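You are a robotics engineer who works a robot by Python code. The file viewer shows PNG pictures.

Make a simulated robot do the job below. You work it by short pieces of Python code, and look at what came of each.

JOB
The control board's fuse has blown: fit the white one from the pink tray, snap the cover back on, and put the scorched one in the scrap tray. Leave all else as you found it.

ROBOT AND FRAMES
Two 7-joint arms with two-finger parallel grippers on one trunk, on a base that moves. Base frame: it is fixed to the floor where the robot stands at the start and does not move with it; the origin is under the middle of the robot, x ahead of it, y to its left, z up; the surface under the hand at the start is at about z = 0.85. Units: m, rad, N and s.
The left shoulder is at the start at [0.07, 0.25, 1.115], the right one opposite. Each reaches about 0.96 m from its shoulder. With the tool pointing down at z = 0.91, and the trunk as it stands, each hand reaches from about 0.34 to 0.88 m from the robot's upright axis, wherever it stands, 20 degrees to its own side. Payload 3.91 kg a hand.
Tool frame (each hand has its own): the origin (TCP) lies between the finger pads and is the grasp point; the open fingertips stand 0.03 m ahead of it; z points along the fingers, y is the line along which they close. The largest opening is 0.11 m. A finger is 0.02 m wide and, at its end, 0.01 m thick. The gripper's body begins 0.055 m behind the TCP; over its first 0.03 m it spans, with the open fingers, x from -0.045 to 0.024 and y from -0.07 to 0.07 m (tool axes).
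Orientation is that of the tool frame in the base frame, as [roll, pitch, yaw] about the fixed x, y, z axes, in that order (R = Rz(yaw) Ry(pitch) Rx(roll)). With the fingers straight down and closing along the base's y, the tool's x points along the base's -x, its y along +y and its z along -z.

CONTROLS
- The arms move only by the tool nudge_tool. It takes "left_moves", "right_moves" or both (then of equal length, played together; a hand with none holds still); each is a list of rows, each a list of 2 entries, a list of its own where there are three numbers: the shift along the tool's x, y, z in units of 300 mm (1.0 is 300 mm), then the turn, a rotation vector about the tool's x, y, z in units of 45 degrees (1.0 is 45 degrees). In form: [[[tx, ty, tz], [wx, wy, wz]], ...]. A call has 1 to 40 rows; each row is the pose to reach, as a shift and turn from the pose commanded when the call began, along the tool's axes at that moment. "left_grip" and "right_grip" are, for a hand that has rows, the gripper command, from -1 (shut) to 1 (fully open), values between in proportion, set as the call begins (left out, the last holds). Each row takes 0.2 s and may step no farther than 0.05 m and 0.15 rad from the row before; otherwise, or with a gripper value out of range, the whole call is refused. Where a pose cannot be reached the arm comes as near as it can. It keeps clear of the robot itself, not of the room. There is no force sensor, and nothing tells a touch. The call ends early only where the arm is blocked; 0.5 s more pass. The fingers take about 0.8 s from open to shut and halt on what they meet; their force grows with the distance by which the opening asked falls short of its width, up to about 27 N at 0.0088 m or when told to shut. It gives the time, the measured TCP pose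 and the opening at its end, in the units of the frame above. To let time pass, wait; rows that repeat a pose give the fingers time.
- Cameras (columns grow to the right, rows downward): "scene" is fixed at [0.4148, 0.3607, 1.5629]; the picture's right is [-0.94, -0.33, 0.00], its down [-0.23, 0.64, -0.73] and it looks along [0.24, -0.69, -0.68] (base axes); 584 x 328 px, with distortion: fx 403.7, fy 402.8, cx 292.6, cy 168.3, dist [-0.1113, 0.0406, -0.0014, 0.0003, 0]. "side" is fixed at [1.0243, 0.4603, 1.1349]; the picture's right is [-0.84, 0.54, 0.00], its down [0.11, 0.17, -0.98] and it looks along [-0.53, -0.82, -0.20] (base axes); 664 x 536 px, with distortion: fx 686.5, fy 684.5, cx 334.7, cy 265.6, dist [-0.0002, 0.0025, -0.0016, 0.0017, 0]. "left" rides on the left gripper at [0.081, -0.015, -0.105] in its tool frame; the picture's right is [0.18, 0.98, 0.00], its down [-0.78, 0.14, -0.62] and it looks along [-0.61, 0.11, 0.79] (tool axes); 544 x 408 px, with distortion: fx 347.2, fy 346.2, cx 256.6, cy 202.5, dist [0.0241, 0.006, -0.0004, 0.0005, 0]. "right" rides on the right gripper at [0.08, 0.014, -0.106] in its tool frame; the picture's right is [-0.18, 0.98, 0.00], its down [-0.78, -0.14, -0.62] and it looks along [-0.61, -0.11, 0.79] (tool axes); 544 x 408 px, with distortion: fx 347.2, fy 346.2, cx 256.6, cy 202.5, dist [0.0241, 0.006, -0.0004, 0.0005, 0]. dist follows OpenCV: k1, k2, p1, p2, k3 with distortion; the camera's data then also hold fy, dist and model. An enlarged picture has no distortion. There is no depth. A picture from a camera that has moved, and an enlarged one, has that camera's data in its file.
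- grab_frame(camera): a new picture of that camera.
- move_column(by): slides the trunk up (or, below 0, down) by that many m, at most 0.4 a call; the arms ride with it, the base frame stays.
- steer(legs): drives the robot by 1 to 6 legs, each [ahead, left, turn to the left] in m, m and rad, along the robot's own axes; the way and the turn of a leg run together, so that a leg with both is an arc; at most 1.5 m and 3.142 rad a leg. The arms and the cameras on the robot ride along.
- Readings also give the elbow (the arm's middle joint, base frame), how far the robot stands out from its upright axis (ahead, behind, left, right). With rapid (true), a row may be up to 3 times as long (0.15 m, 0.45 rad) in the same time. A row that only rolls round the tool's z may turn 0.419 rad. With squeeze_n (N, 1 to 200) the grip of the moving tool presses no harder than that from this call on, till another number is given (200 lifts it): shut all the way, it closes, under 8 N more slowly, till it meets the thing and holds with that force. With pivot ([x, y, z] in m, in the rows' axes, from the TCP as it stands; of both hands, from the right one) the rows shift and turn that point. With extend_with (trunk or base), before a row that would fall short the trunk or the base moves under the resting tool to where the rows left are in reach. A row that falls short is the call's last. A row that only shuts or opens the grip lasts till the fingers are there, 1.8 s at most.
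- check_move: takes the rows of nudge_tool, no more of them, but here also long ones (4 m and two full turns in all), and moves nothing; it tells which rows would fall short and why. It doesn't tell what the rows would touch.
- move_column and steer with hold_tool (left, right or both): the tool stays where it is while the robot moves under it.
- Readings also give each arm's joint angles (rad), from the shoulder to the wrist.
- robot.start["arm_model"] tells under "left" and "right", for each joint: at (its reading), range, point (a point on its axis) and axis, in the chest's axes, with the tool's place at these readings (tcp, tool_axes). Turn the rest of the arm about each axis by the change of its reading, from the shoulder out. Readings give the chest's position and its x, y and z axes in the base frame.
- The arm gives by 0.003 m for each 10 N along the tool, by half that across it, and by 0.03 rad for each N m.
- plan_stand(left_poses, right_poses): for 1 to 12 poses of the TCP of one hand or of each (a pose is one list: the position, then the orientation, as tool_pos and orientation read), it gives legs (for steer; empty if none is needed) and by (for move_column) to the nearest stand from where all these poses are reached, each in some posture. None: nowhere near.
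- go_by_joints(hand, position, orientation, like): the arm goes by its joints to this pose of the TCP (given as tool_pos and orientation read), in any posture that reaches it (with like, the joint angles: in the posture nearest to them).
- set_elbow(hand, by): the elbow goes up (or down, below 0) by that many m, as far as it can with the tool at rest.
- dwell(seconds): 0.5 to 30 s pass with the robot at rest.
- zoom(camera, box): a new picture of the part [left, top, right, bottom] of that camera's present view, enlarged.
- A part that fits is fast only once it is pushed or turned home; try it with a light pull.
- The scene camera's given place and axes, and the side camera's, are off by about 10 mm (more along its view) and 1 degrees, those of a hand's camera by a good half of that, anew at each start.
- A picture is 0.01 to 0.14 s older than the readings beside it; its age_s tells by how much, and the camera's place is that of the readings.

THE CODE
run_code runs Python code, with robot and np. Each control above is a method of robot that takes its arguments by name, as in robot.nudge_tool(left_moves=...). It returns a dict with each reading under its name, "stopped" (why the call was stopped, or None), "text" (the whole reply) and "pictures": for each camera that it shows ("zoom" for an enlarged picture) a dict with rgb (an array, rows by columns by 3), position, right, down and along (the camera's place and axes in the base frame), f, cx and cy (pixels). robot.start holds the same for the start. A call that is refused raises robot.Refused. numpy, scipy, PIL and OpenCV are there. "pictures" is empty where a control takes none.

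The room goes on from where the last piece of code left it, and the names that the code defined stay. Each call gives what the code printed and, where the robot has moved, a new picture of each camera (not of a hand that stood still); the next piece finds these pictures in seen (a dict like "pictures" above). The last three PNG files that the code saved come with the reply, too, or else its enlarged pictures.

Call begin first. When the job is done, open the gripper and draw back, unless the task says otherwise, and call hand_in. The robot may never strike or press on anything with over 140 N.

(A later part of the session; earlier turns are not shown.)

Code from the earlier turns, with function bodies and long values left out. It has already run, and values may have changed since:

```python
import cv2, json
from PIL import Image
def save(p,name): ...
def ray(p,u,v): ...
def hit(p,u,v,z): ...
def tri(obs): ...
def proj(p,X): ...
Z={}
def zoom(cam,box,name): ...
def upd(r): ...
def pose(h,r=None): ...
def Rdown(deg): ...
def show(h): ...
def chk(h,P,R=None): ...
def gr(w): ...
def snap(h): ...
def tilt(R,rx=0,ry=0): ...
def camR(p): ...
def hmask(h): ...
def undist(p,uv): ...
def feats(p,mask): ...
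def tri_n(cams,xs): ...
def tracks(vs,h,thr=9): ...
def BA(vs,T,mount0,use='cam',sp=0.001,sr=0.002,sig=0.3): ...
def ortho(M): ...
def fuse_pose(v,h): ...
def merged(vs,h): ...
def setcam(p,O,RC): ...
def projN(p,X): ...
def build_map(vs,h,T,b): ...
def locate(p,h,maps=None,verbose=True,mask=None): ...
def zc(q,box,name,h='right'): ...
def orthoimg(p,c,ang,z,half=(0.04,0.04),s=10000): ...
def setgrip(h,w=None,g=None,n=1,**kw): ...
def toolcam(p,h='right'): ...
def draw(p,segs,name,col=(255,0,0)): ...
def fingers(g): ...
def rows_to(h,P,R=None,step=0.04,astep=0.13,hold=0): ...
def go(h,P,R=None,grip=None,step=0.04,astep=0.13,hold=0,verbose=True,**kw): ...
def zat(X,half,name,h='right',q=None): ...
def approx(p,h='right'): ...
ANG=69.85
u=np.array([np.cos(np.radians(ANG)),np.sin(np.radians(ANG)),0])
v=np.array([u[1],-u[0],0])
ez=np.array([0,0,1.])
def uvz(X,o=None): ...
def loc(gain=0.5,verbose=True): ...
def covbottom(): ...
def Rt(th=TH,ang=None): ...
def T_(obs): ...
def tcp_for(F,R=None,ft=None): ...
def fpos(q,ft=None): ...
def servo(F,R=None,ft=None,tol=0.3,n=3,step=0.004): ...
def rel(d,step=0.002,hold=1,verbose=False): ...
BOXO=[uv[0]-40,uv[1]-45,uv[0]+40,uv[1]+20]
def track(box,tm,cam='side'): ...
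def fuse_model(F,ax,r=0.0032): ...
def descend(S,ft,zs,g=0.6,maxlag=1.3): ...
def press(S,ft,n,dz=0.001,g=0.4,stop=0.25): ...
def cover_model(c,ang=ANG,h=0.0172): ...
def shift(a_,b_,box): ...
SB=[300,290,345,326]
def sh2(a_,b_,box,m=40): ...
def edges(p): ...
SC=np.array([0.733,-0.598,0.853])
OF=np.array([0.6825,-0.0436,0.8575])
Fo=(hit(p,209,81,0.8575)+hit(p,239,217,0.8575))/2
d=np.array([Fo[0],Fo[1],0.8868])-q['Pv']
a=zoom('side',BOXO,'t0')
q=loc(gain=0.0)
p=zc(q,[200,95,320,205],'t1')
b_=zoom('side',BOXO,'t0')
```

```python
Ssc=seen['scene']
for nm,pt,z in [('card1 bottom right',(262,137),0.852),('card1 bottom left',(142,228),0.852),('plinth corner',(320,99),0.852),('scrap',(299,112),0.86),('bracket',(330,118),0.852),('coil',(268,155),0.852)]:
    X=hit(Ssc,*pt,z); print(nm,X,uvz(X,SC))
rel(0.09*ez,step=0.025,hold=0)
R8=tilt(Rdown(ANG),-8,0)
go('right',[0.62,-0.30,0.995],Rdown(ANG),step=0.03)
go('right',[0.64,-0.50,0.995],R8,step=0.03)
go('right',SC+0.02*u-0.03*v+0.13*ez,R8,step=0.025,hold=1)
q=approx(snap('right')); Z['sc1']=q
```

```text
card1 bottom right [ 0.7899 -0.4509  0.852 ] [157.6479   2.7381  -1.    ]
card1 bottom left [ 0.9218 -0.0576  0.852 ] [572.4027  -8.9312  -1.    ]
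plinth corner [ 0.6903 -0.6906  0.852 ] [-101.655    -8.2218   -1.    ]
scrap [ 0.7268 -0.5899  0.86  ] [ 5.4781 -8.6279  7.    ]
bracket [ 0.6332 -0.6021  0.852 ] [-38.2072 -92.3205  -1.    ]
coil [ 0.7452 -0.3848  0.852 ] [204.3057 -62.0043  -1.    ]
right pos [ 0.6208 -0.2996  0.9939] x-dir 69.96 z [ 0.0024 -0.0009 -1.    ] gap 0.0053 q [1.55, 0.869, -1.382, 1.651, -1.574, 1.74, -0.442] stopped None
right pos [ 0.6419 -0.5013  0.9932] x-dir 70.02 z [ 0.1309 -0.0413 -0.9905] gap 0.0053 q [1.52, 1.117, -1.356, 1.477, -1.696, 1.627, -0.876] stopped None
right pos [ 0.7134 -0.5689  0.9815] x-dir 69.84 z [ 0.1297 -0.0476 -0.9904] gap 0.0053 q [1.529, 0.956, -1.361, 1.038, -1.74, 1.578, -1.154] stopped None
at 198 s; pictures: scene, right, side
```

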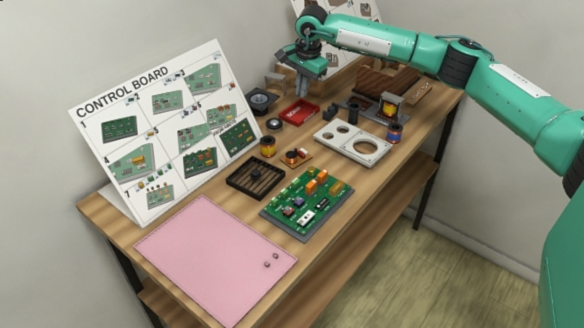

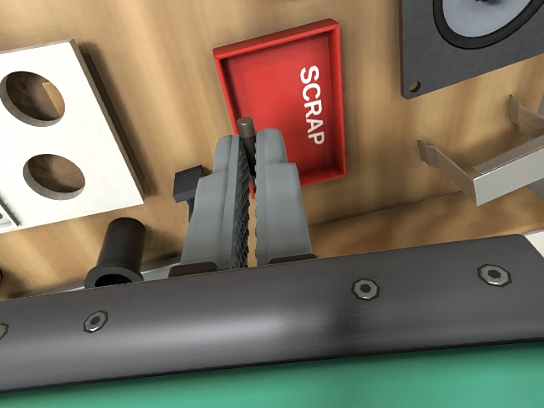

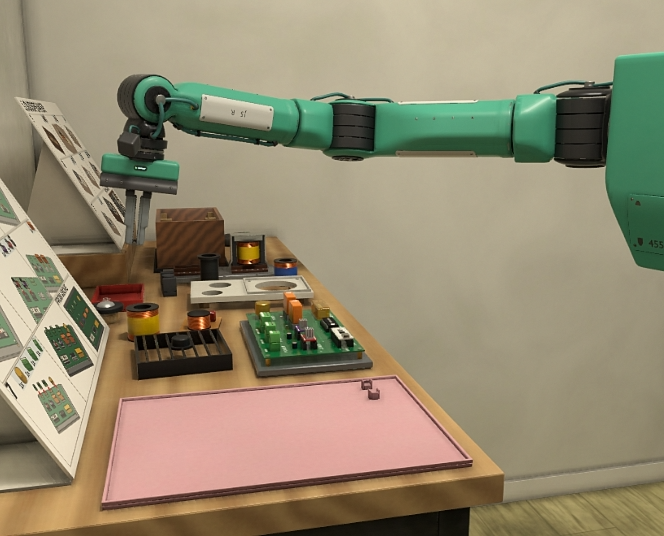

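```python
for z in [0.866,0.870]:
    cs=np.array([hit(q,*c_,z) for c_ in [(213,48),(338,20),(346,175)]]); print(z,[uvz(c_,SC) for c_ in cs], uvz((cs[0]+cs[2])/2,SC))
SCc=(cs[0]+cs[2])/2; 
print('floor far right corner',uvz(hit(q,332,165,0.853),SC))
R3=tilt(Rdown(ANG),-3,0); FT3=np.array([0,0,0.0275])
T0=np.array([SCc[0],SCc[1],0.856])+0.008*u-0.004*v
chk('right',tcp_for(T0,R3,FT3),R3)
go('right',tcp_for(T0+0.07*ez,R3,FT3),R3,step=0.02)
go('right',tcp_for(T0+0.022*ez,R3,FT3),R3,step=0.012,hold=1)
q=loc(gain=0.5); print(fpos(q,FT3)); Z['sc2']=q
zoom('scene',[265,75,340,135],'t2');
```

```text
0.866 [array([ 43.9872, -32.7335,  13.    ]), array([42.7217, 42.5503, 13.    ]), array([-69.5426,  44.67  ,  13.    ])] [-12.7777   5.9682  13.    ]
0.87 [array([ 44.9149, -32.6493,  17.    ]), array([43.6724, 41.2676, 17.    ]), array([-66.5535,  43.3489,  17.    ])] [-10.8193   5.3498  17.    ]
floor far right corner [-66.0657  37.6657   0.    ]
every row is in reach
right pos [ 0.7322 -0.6002  0.9525] x-dir 69.96 z [ 0.051  -0.0165 -0.9986] gap 0.0053 q [1.522, 0.827, -1.374, 0.71, -1.724, 1.593, -1.347] stopped None
right pos [ 0.7327 -0.6014  0.9045] x-dir 69.84 z [ 0.0507 -0.0144 -0.9986] gap 0.0053 q [1.447, 0.822, -1.374, 0.702, -1.716, 1.52, -1.349] stopped None
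too few 0
tool uvz [-204.6814  279.9641   30.964 ] ydir 69.95 z-axis u,v (deg) [0.1939 3.0198]
[ 0.7342 -0.6016  0.8764]
at 201 s; pictures: scene, right, side, t2.png
```

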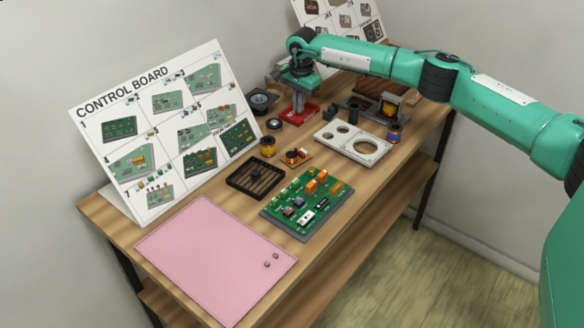

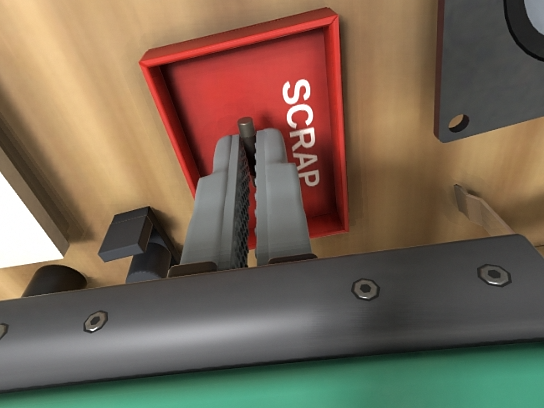

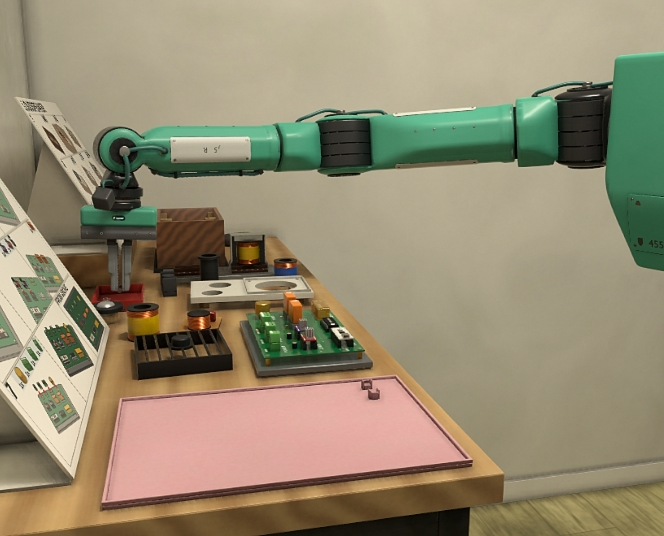

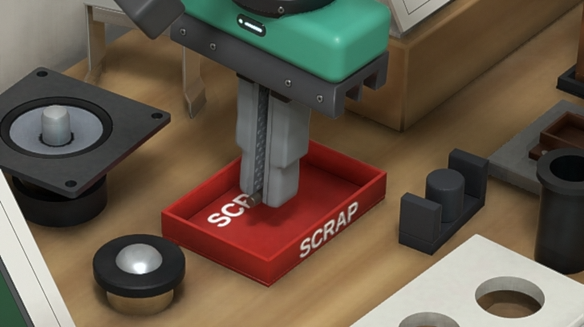

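```python
print(tri([(Z['sc1'],309,74),(Z['sc2'],297,91)]),tri([(Z['sc1'],324,141),(Z['sc2'],318,183)]),tri([(Z['sc1'],338,20),(Z['sc2'],337,13)]))
rel([0,0,0.8615-fpos(q,FT3)[2]],step=0.004)
BOXS=[85,225,160,310]
p=zoom('side',BOXS,'t2'); tm=p['rgb'][100:330,240:400].copy(); l,s,p=track(BOXS,tm); last=l[1]; print(l,pose('right')[0])
for k in range(8):
    rel(-0.001*ez); l,s,p=track(BOXS,tm); print(k,l,round(s,2),pose('right')[0])
    if l[1]-last<2: break
    last=l[1]
zoom('scene',[280,92,320,126],'t3');
```

```text
(array([ 0.7615, -0.5996,  0.8457]), [0.00015179930471990815, 0.00015179930471975544]) (array([ 0.7489, -0.6481,  0.8544]), [7.753959175673307e-05, 7.753959175682618e-05]) (array([ 0.7888, -0.5749,  0.8599]), [0.00038563929472191523, 0.0003856392947214604])
(240, 100) [ 0.7337 -0.6011  0.8891]
0 (240, 105) 0.99 [ 0.7326 -0.6001  0.8884]
1 (240, 106) 0.99 [ 0.7327 -0.6001  0.8881]
at 203 s; pictures: scene, right, side, t2.png, t3.png
```

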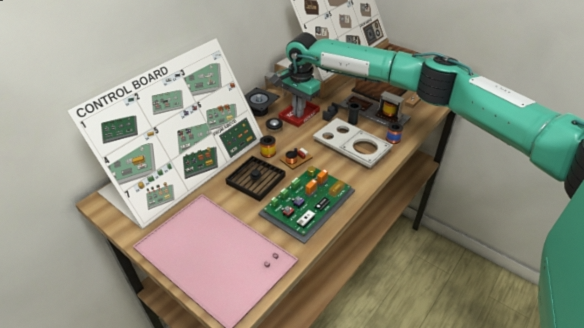

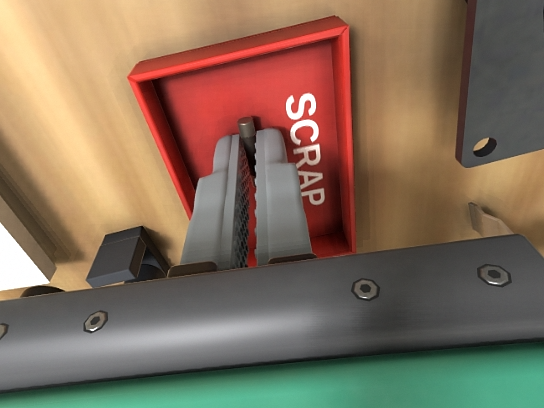

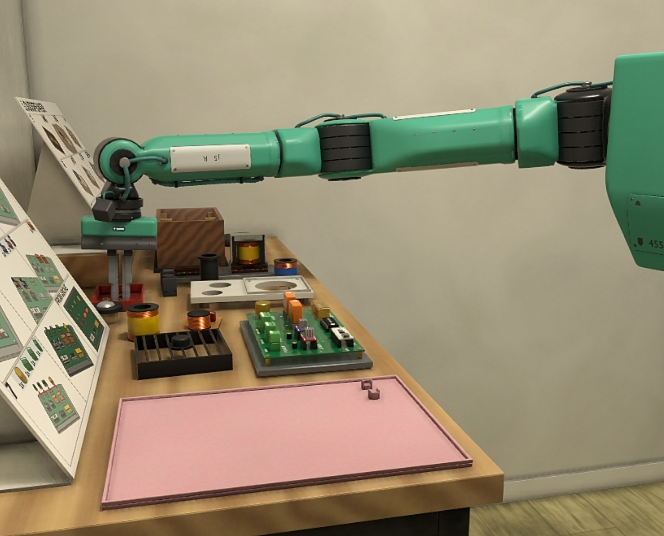

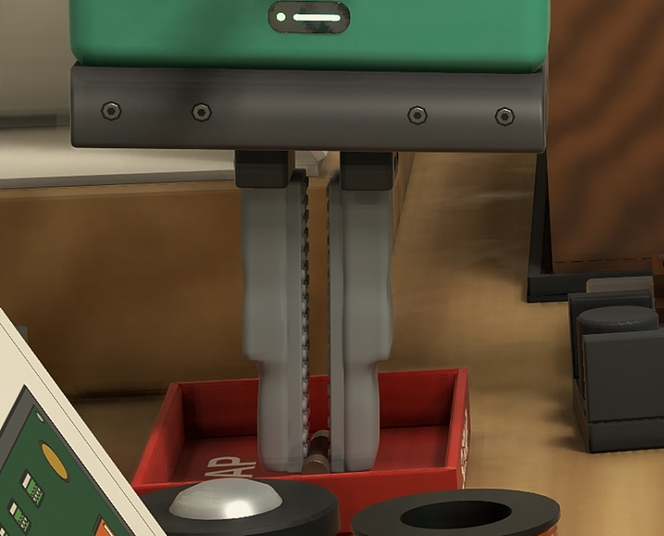

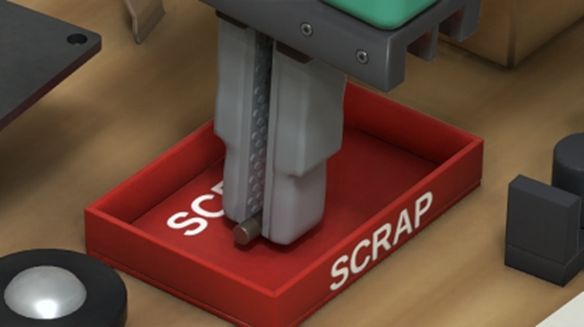

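```python
still=0; last=106
for k in range(8):
    rel(-0.001*ez); l,s,p=track(BOXS,tm); print(k,l,round(s,2),pose('right')[0])
    still=still+1 if l[1]-last<2 else 0
    last=l[1]
    if still>=2: break
zoom('scene',[280,92,320,126],'t3');
```

```text
0 (240, 112) 0.98 [ 0.7341 -0.6008  0.8857]
1 (240, 113) 0.98 [ 0.7342 -0.6008  0.8854]
2 (239, 119) 0.98 [ 0.7337 -0.5997  0.8841]
3 (243, 122) 0.97 [ 0.733  -0.5996  0.8837]
4 (243, 123) 0.97 [ 0.7329 -0.5996  0.8837]
5 (243, 123) 0.97 [ 0.7329 -0.5995  0.8836]
at 206 s; pictures: scene, right, side, t3.png
```

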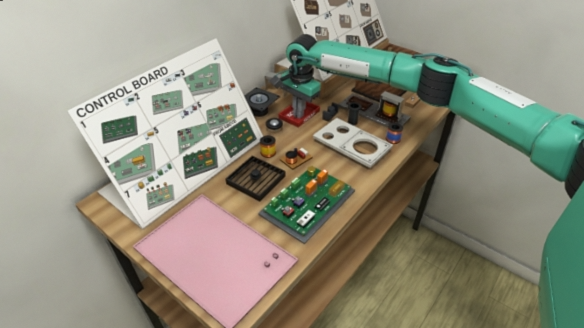

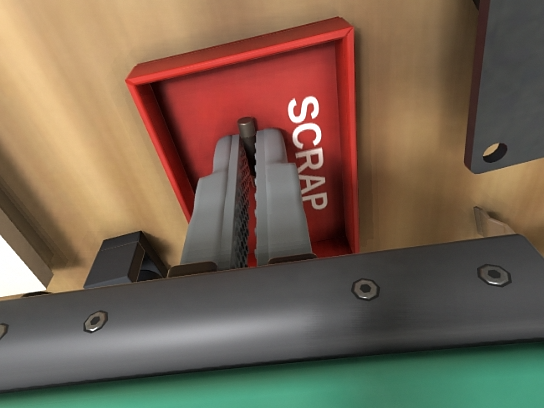

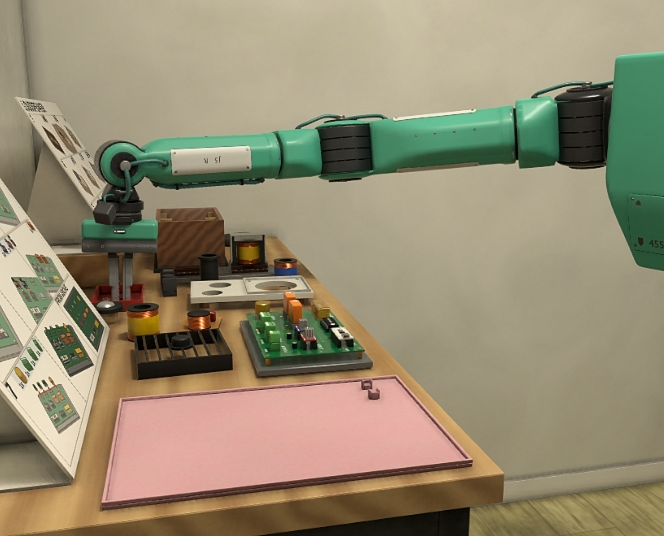

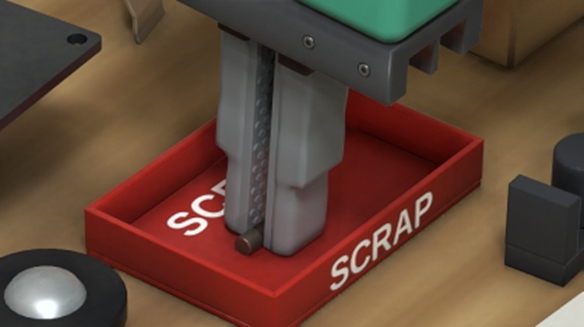

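```python
rel(0.003*ez)
setgrip('right',0.010); robot.dwell(seconds=0.7)
setgrip('right',0.018); robot.dwell(seconds=0.7)
rel(0.03*ez,step=0.008)
go('right',SC+0.02*u-0.03*v+0.14*ez,R8,step=0.025,hold=1)
q=approx(snap('right')); zc(q,[190,0,380,210],'t1')
go('right',[0.62,-0.50,1.03],Rdown(ANG),step=0.03,grip=1,squeeze_n=200)
go('right',[0.42,-0.44,1.06],Rdown(ANG),step=0.035,hold=1)
robot.dwell(seconds=3)
a=zoom('scene',[255,85,335,135],'t2'); b_=zoom('scene',[245,155,370,250],'t3'); c_=zoom('side',SB,'t4')
Image.fromarray(np.vstack([np.hstack([Z['s5']['rgb'],a['rgb']]),np.hstack([Z['ref_board_scene']['rgb'],b_['rgb']])])).save('t2.png')
Image.fromarray(np.hstack([Z['s2']['rgb'],c_['rgb']])).save('t3.png')
n=robot.grab_frame(camera='scene')['pictures']['scene']['rgb']
Image.fromarray(np.vstack([cv2.resize(x,None,fx=2,fy=2,interpolation=cv2.INTER_CUBIC) for x in (robot.start['pictures']['scene']['rgb'],n)])).save('t5.png')
```

```text
right pos [ 0.7332 -0.5994  0.8839] x-dir 70.07 z [ 0.0514 -0.0154 -0.9986] gap 0.0102 q [1.419, 0.815, -1.374, 0.688, -1.712, 1.489, -1.356] stopped None
right pos [ 0.7331 -0.5995  0.8839] x-dir 69.96 z [ 0.0491 -0.0158 -0.9987] gap 0.0184 q [1.419, 0.813, -1.374, 0.684, -1.712, 1.491, -1.358] stopped None
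right pos [ 0.7129 -0.5667  0.994 ] x-dir 69.96 z [ 0.1311 -0.0468 -0.9903] gap 0.0184 q [1.543, 0.956, -1.351, 1.04, -1.744, 1.602, -1.154] stopped None
right pos [ 0.6202 -0.4983  1.0295] x-dir 70.02 z [ 0.0047  0.0025 -1.    ] gap 0.1102 q [1.559, 1.1, -1.309, 1.436, -1.613, 1.808, -0.89] stopped None
right pos [ 0.4193 -0.4386  1.0588] x-dir 69.96 z [ 0.0005 -0.0034 -1.    ] gap 0.1102 q [1.541, 1.468, -1.194, 2.126, -1.389, 1.864, -0.538] stopped None
at 218 s; pictures: scene, right, side, t2.png, t3.png, t5.png
```

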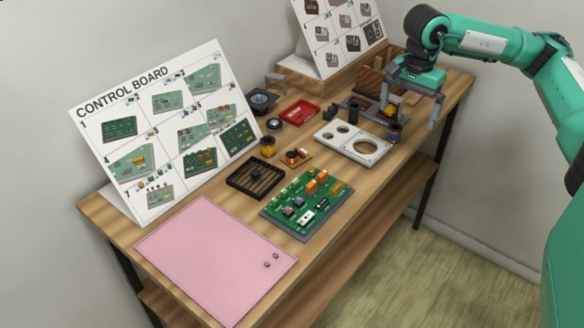

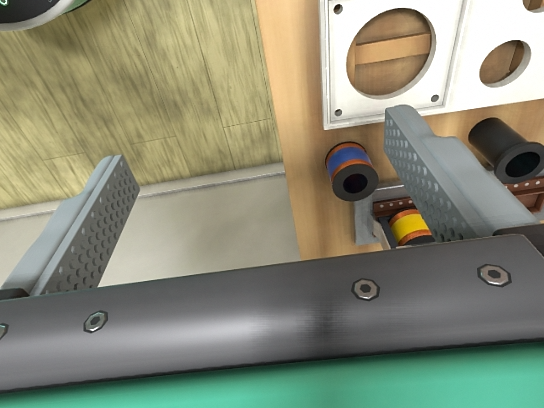

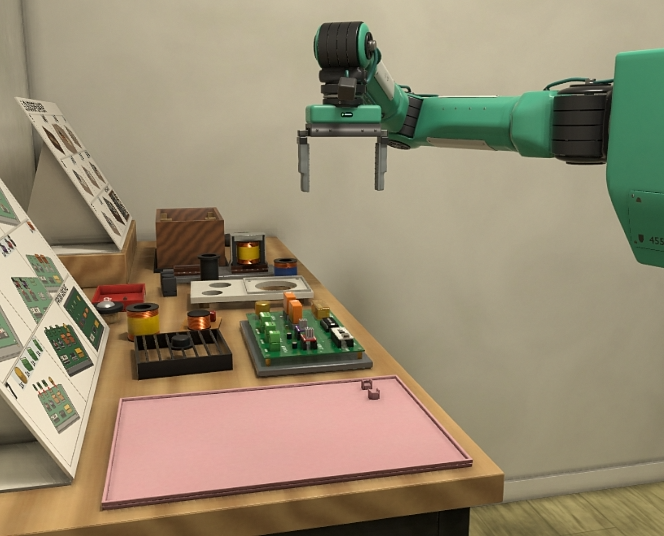

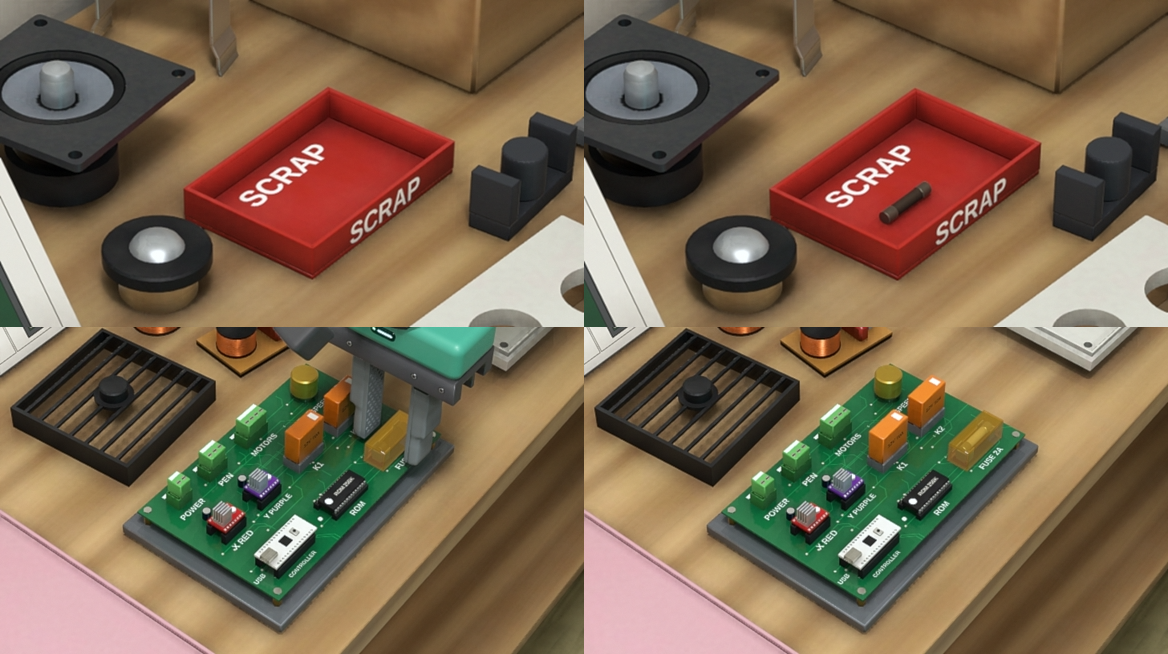

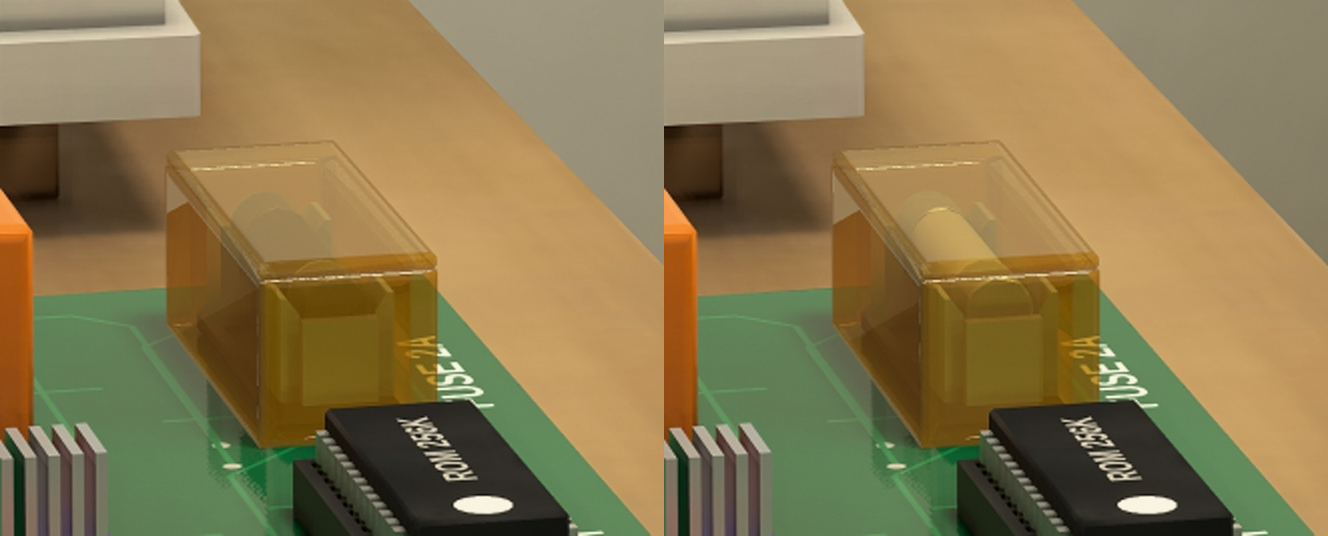

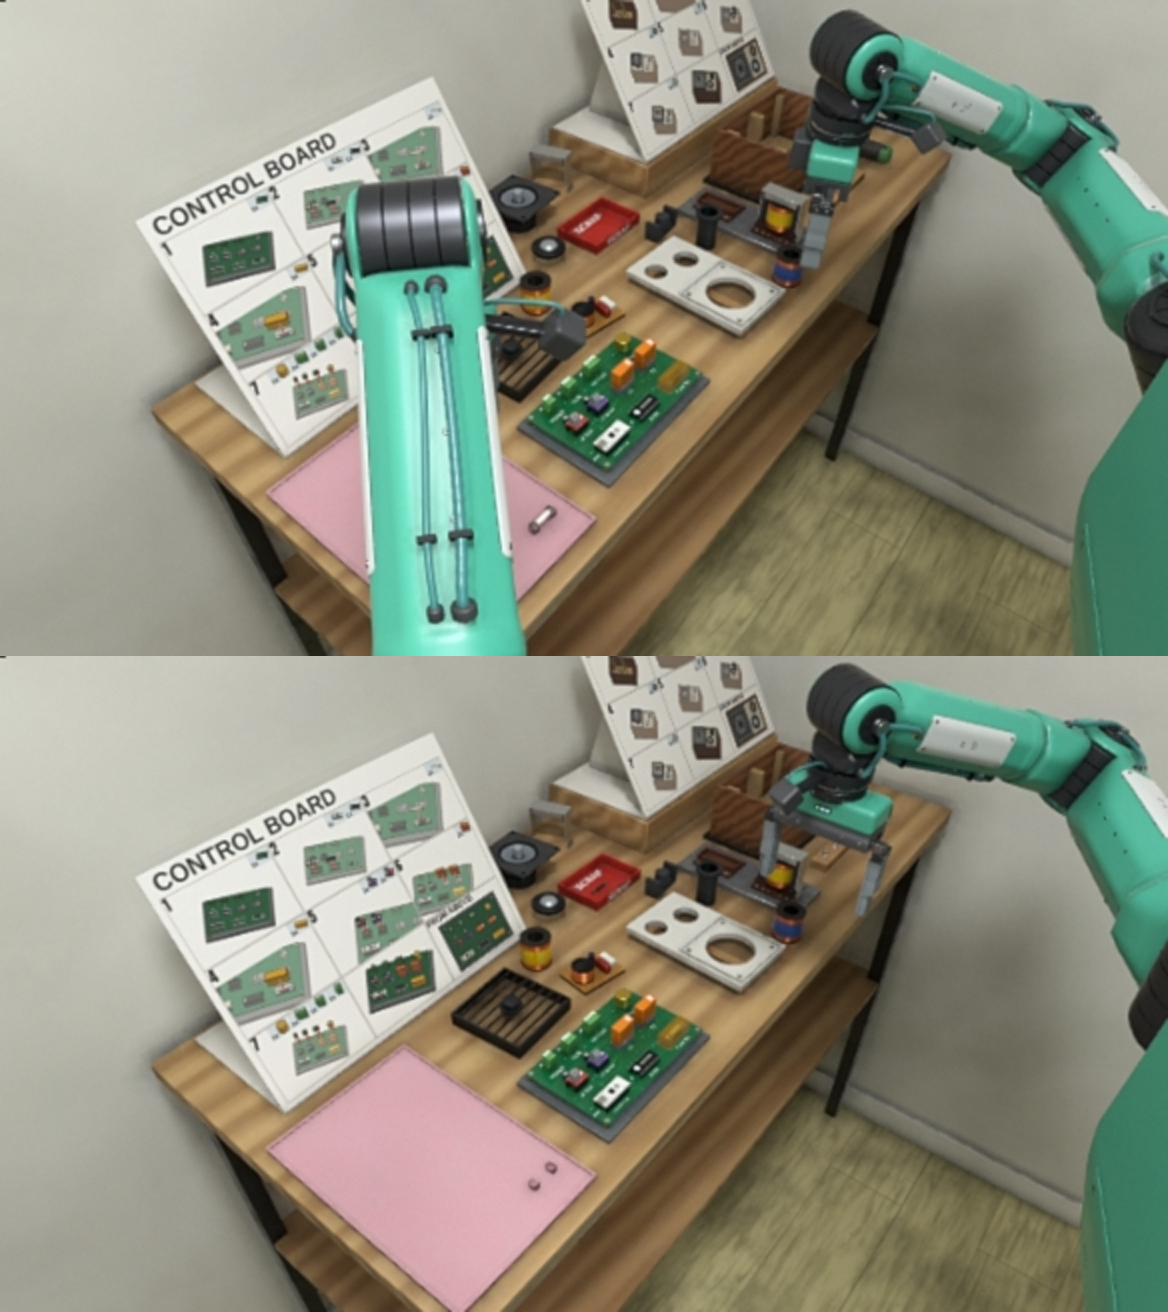

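Request:
hand_in()

```text
Handed in.
```

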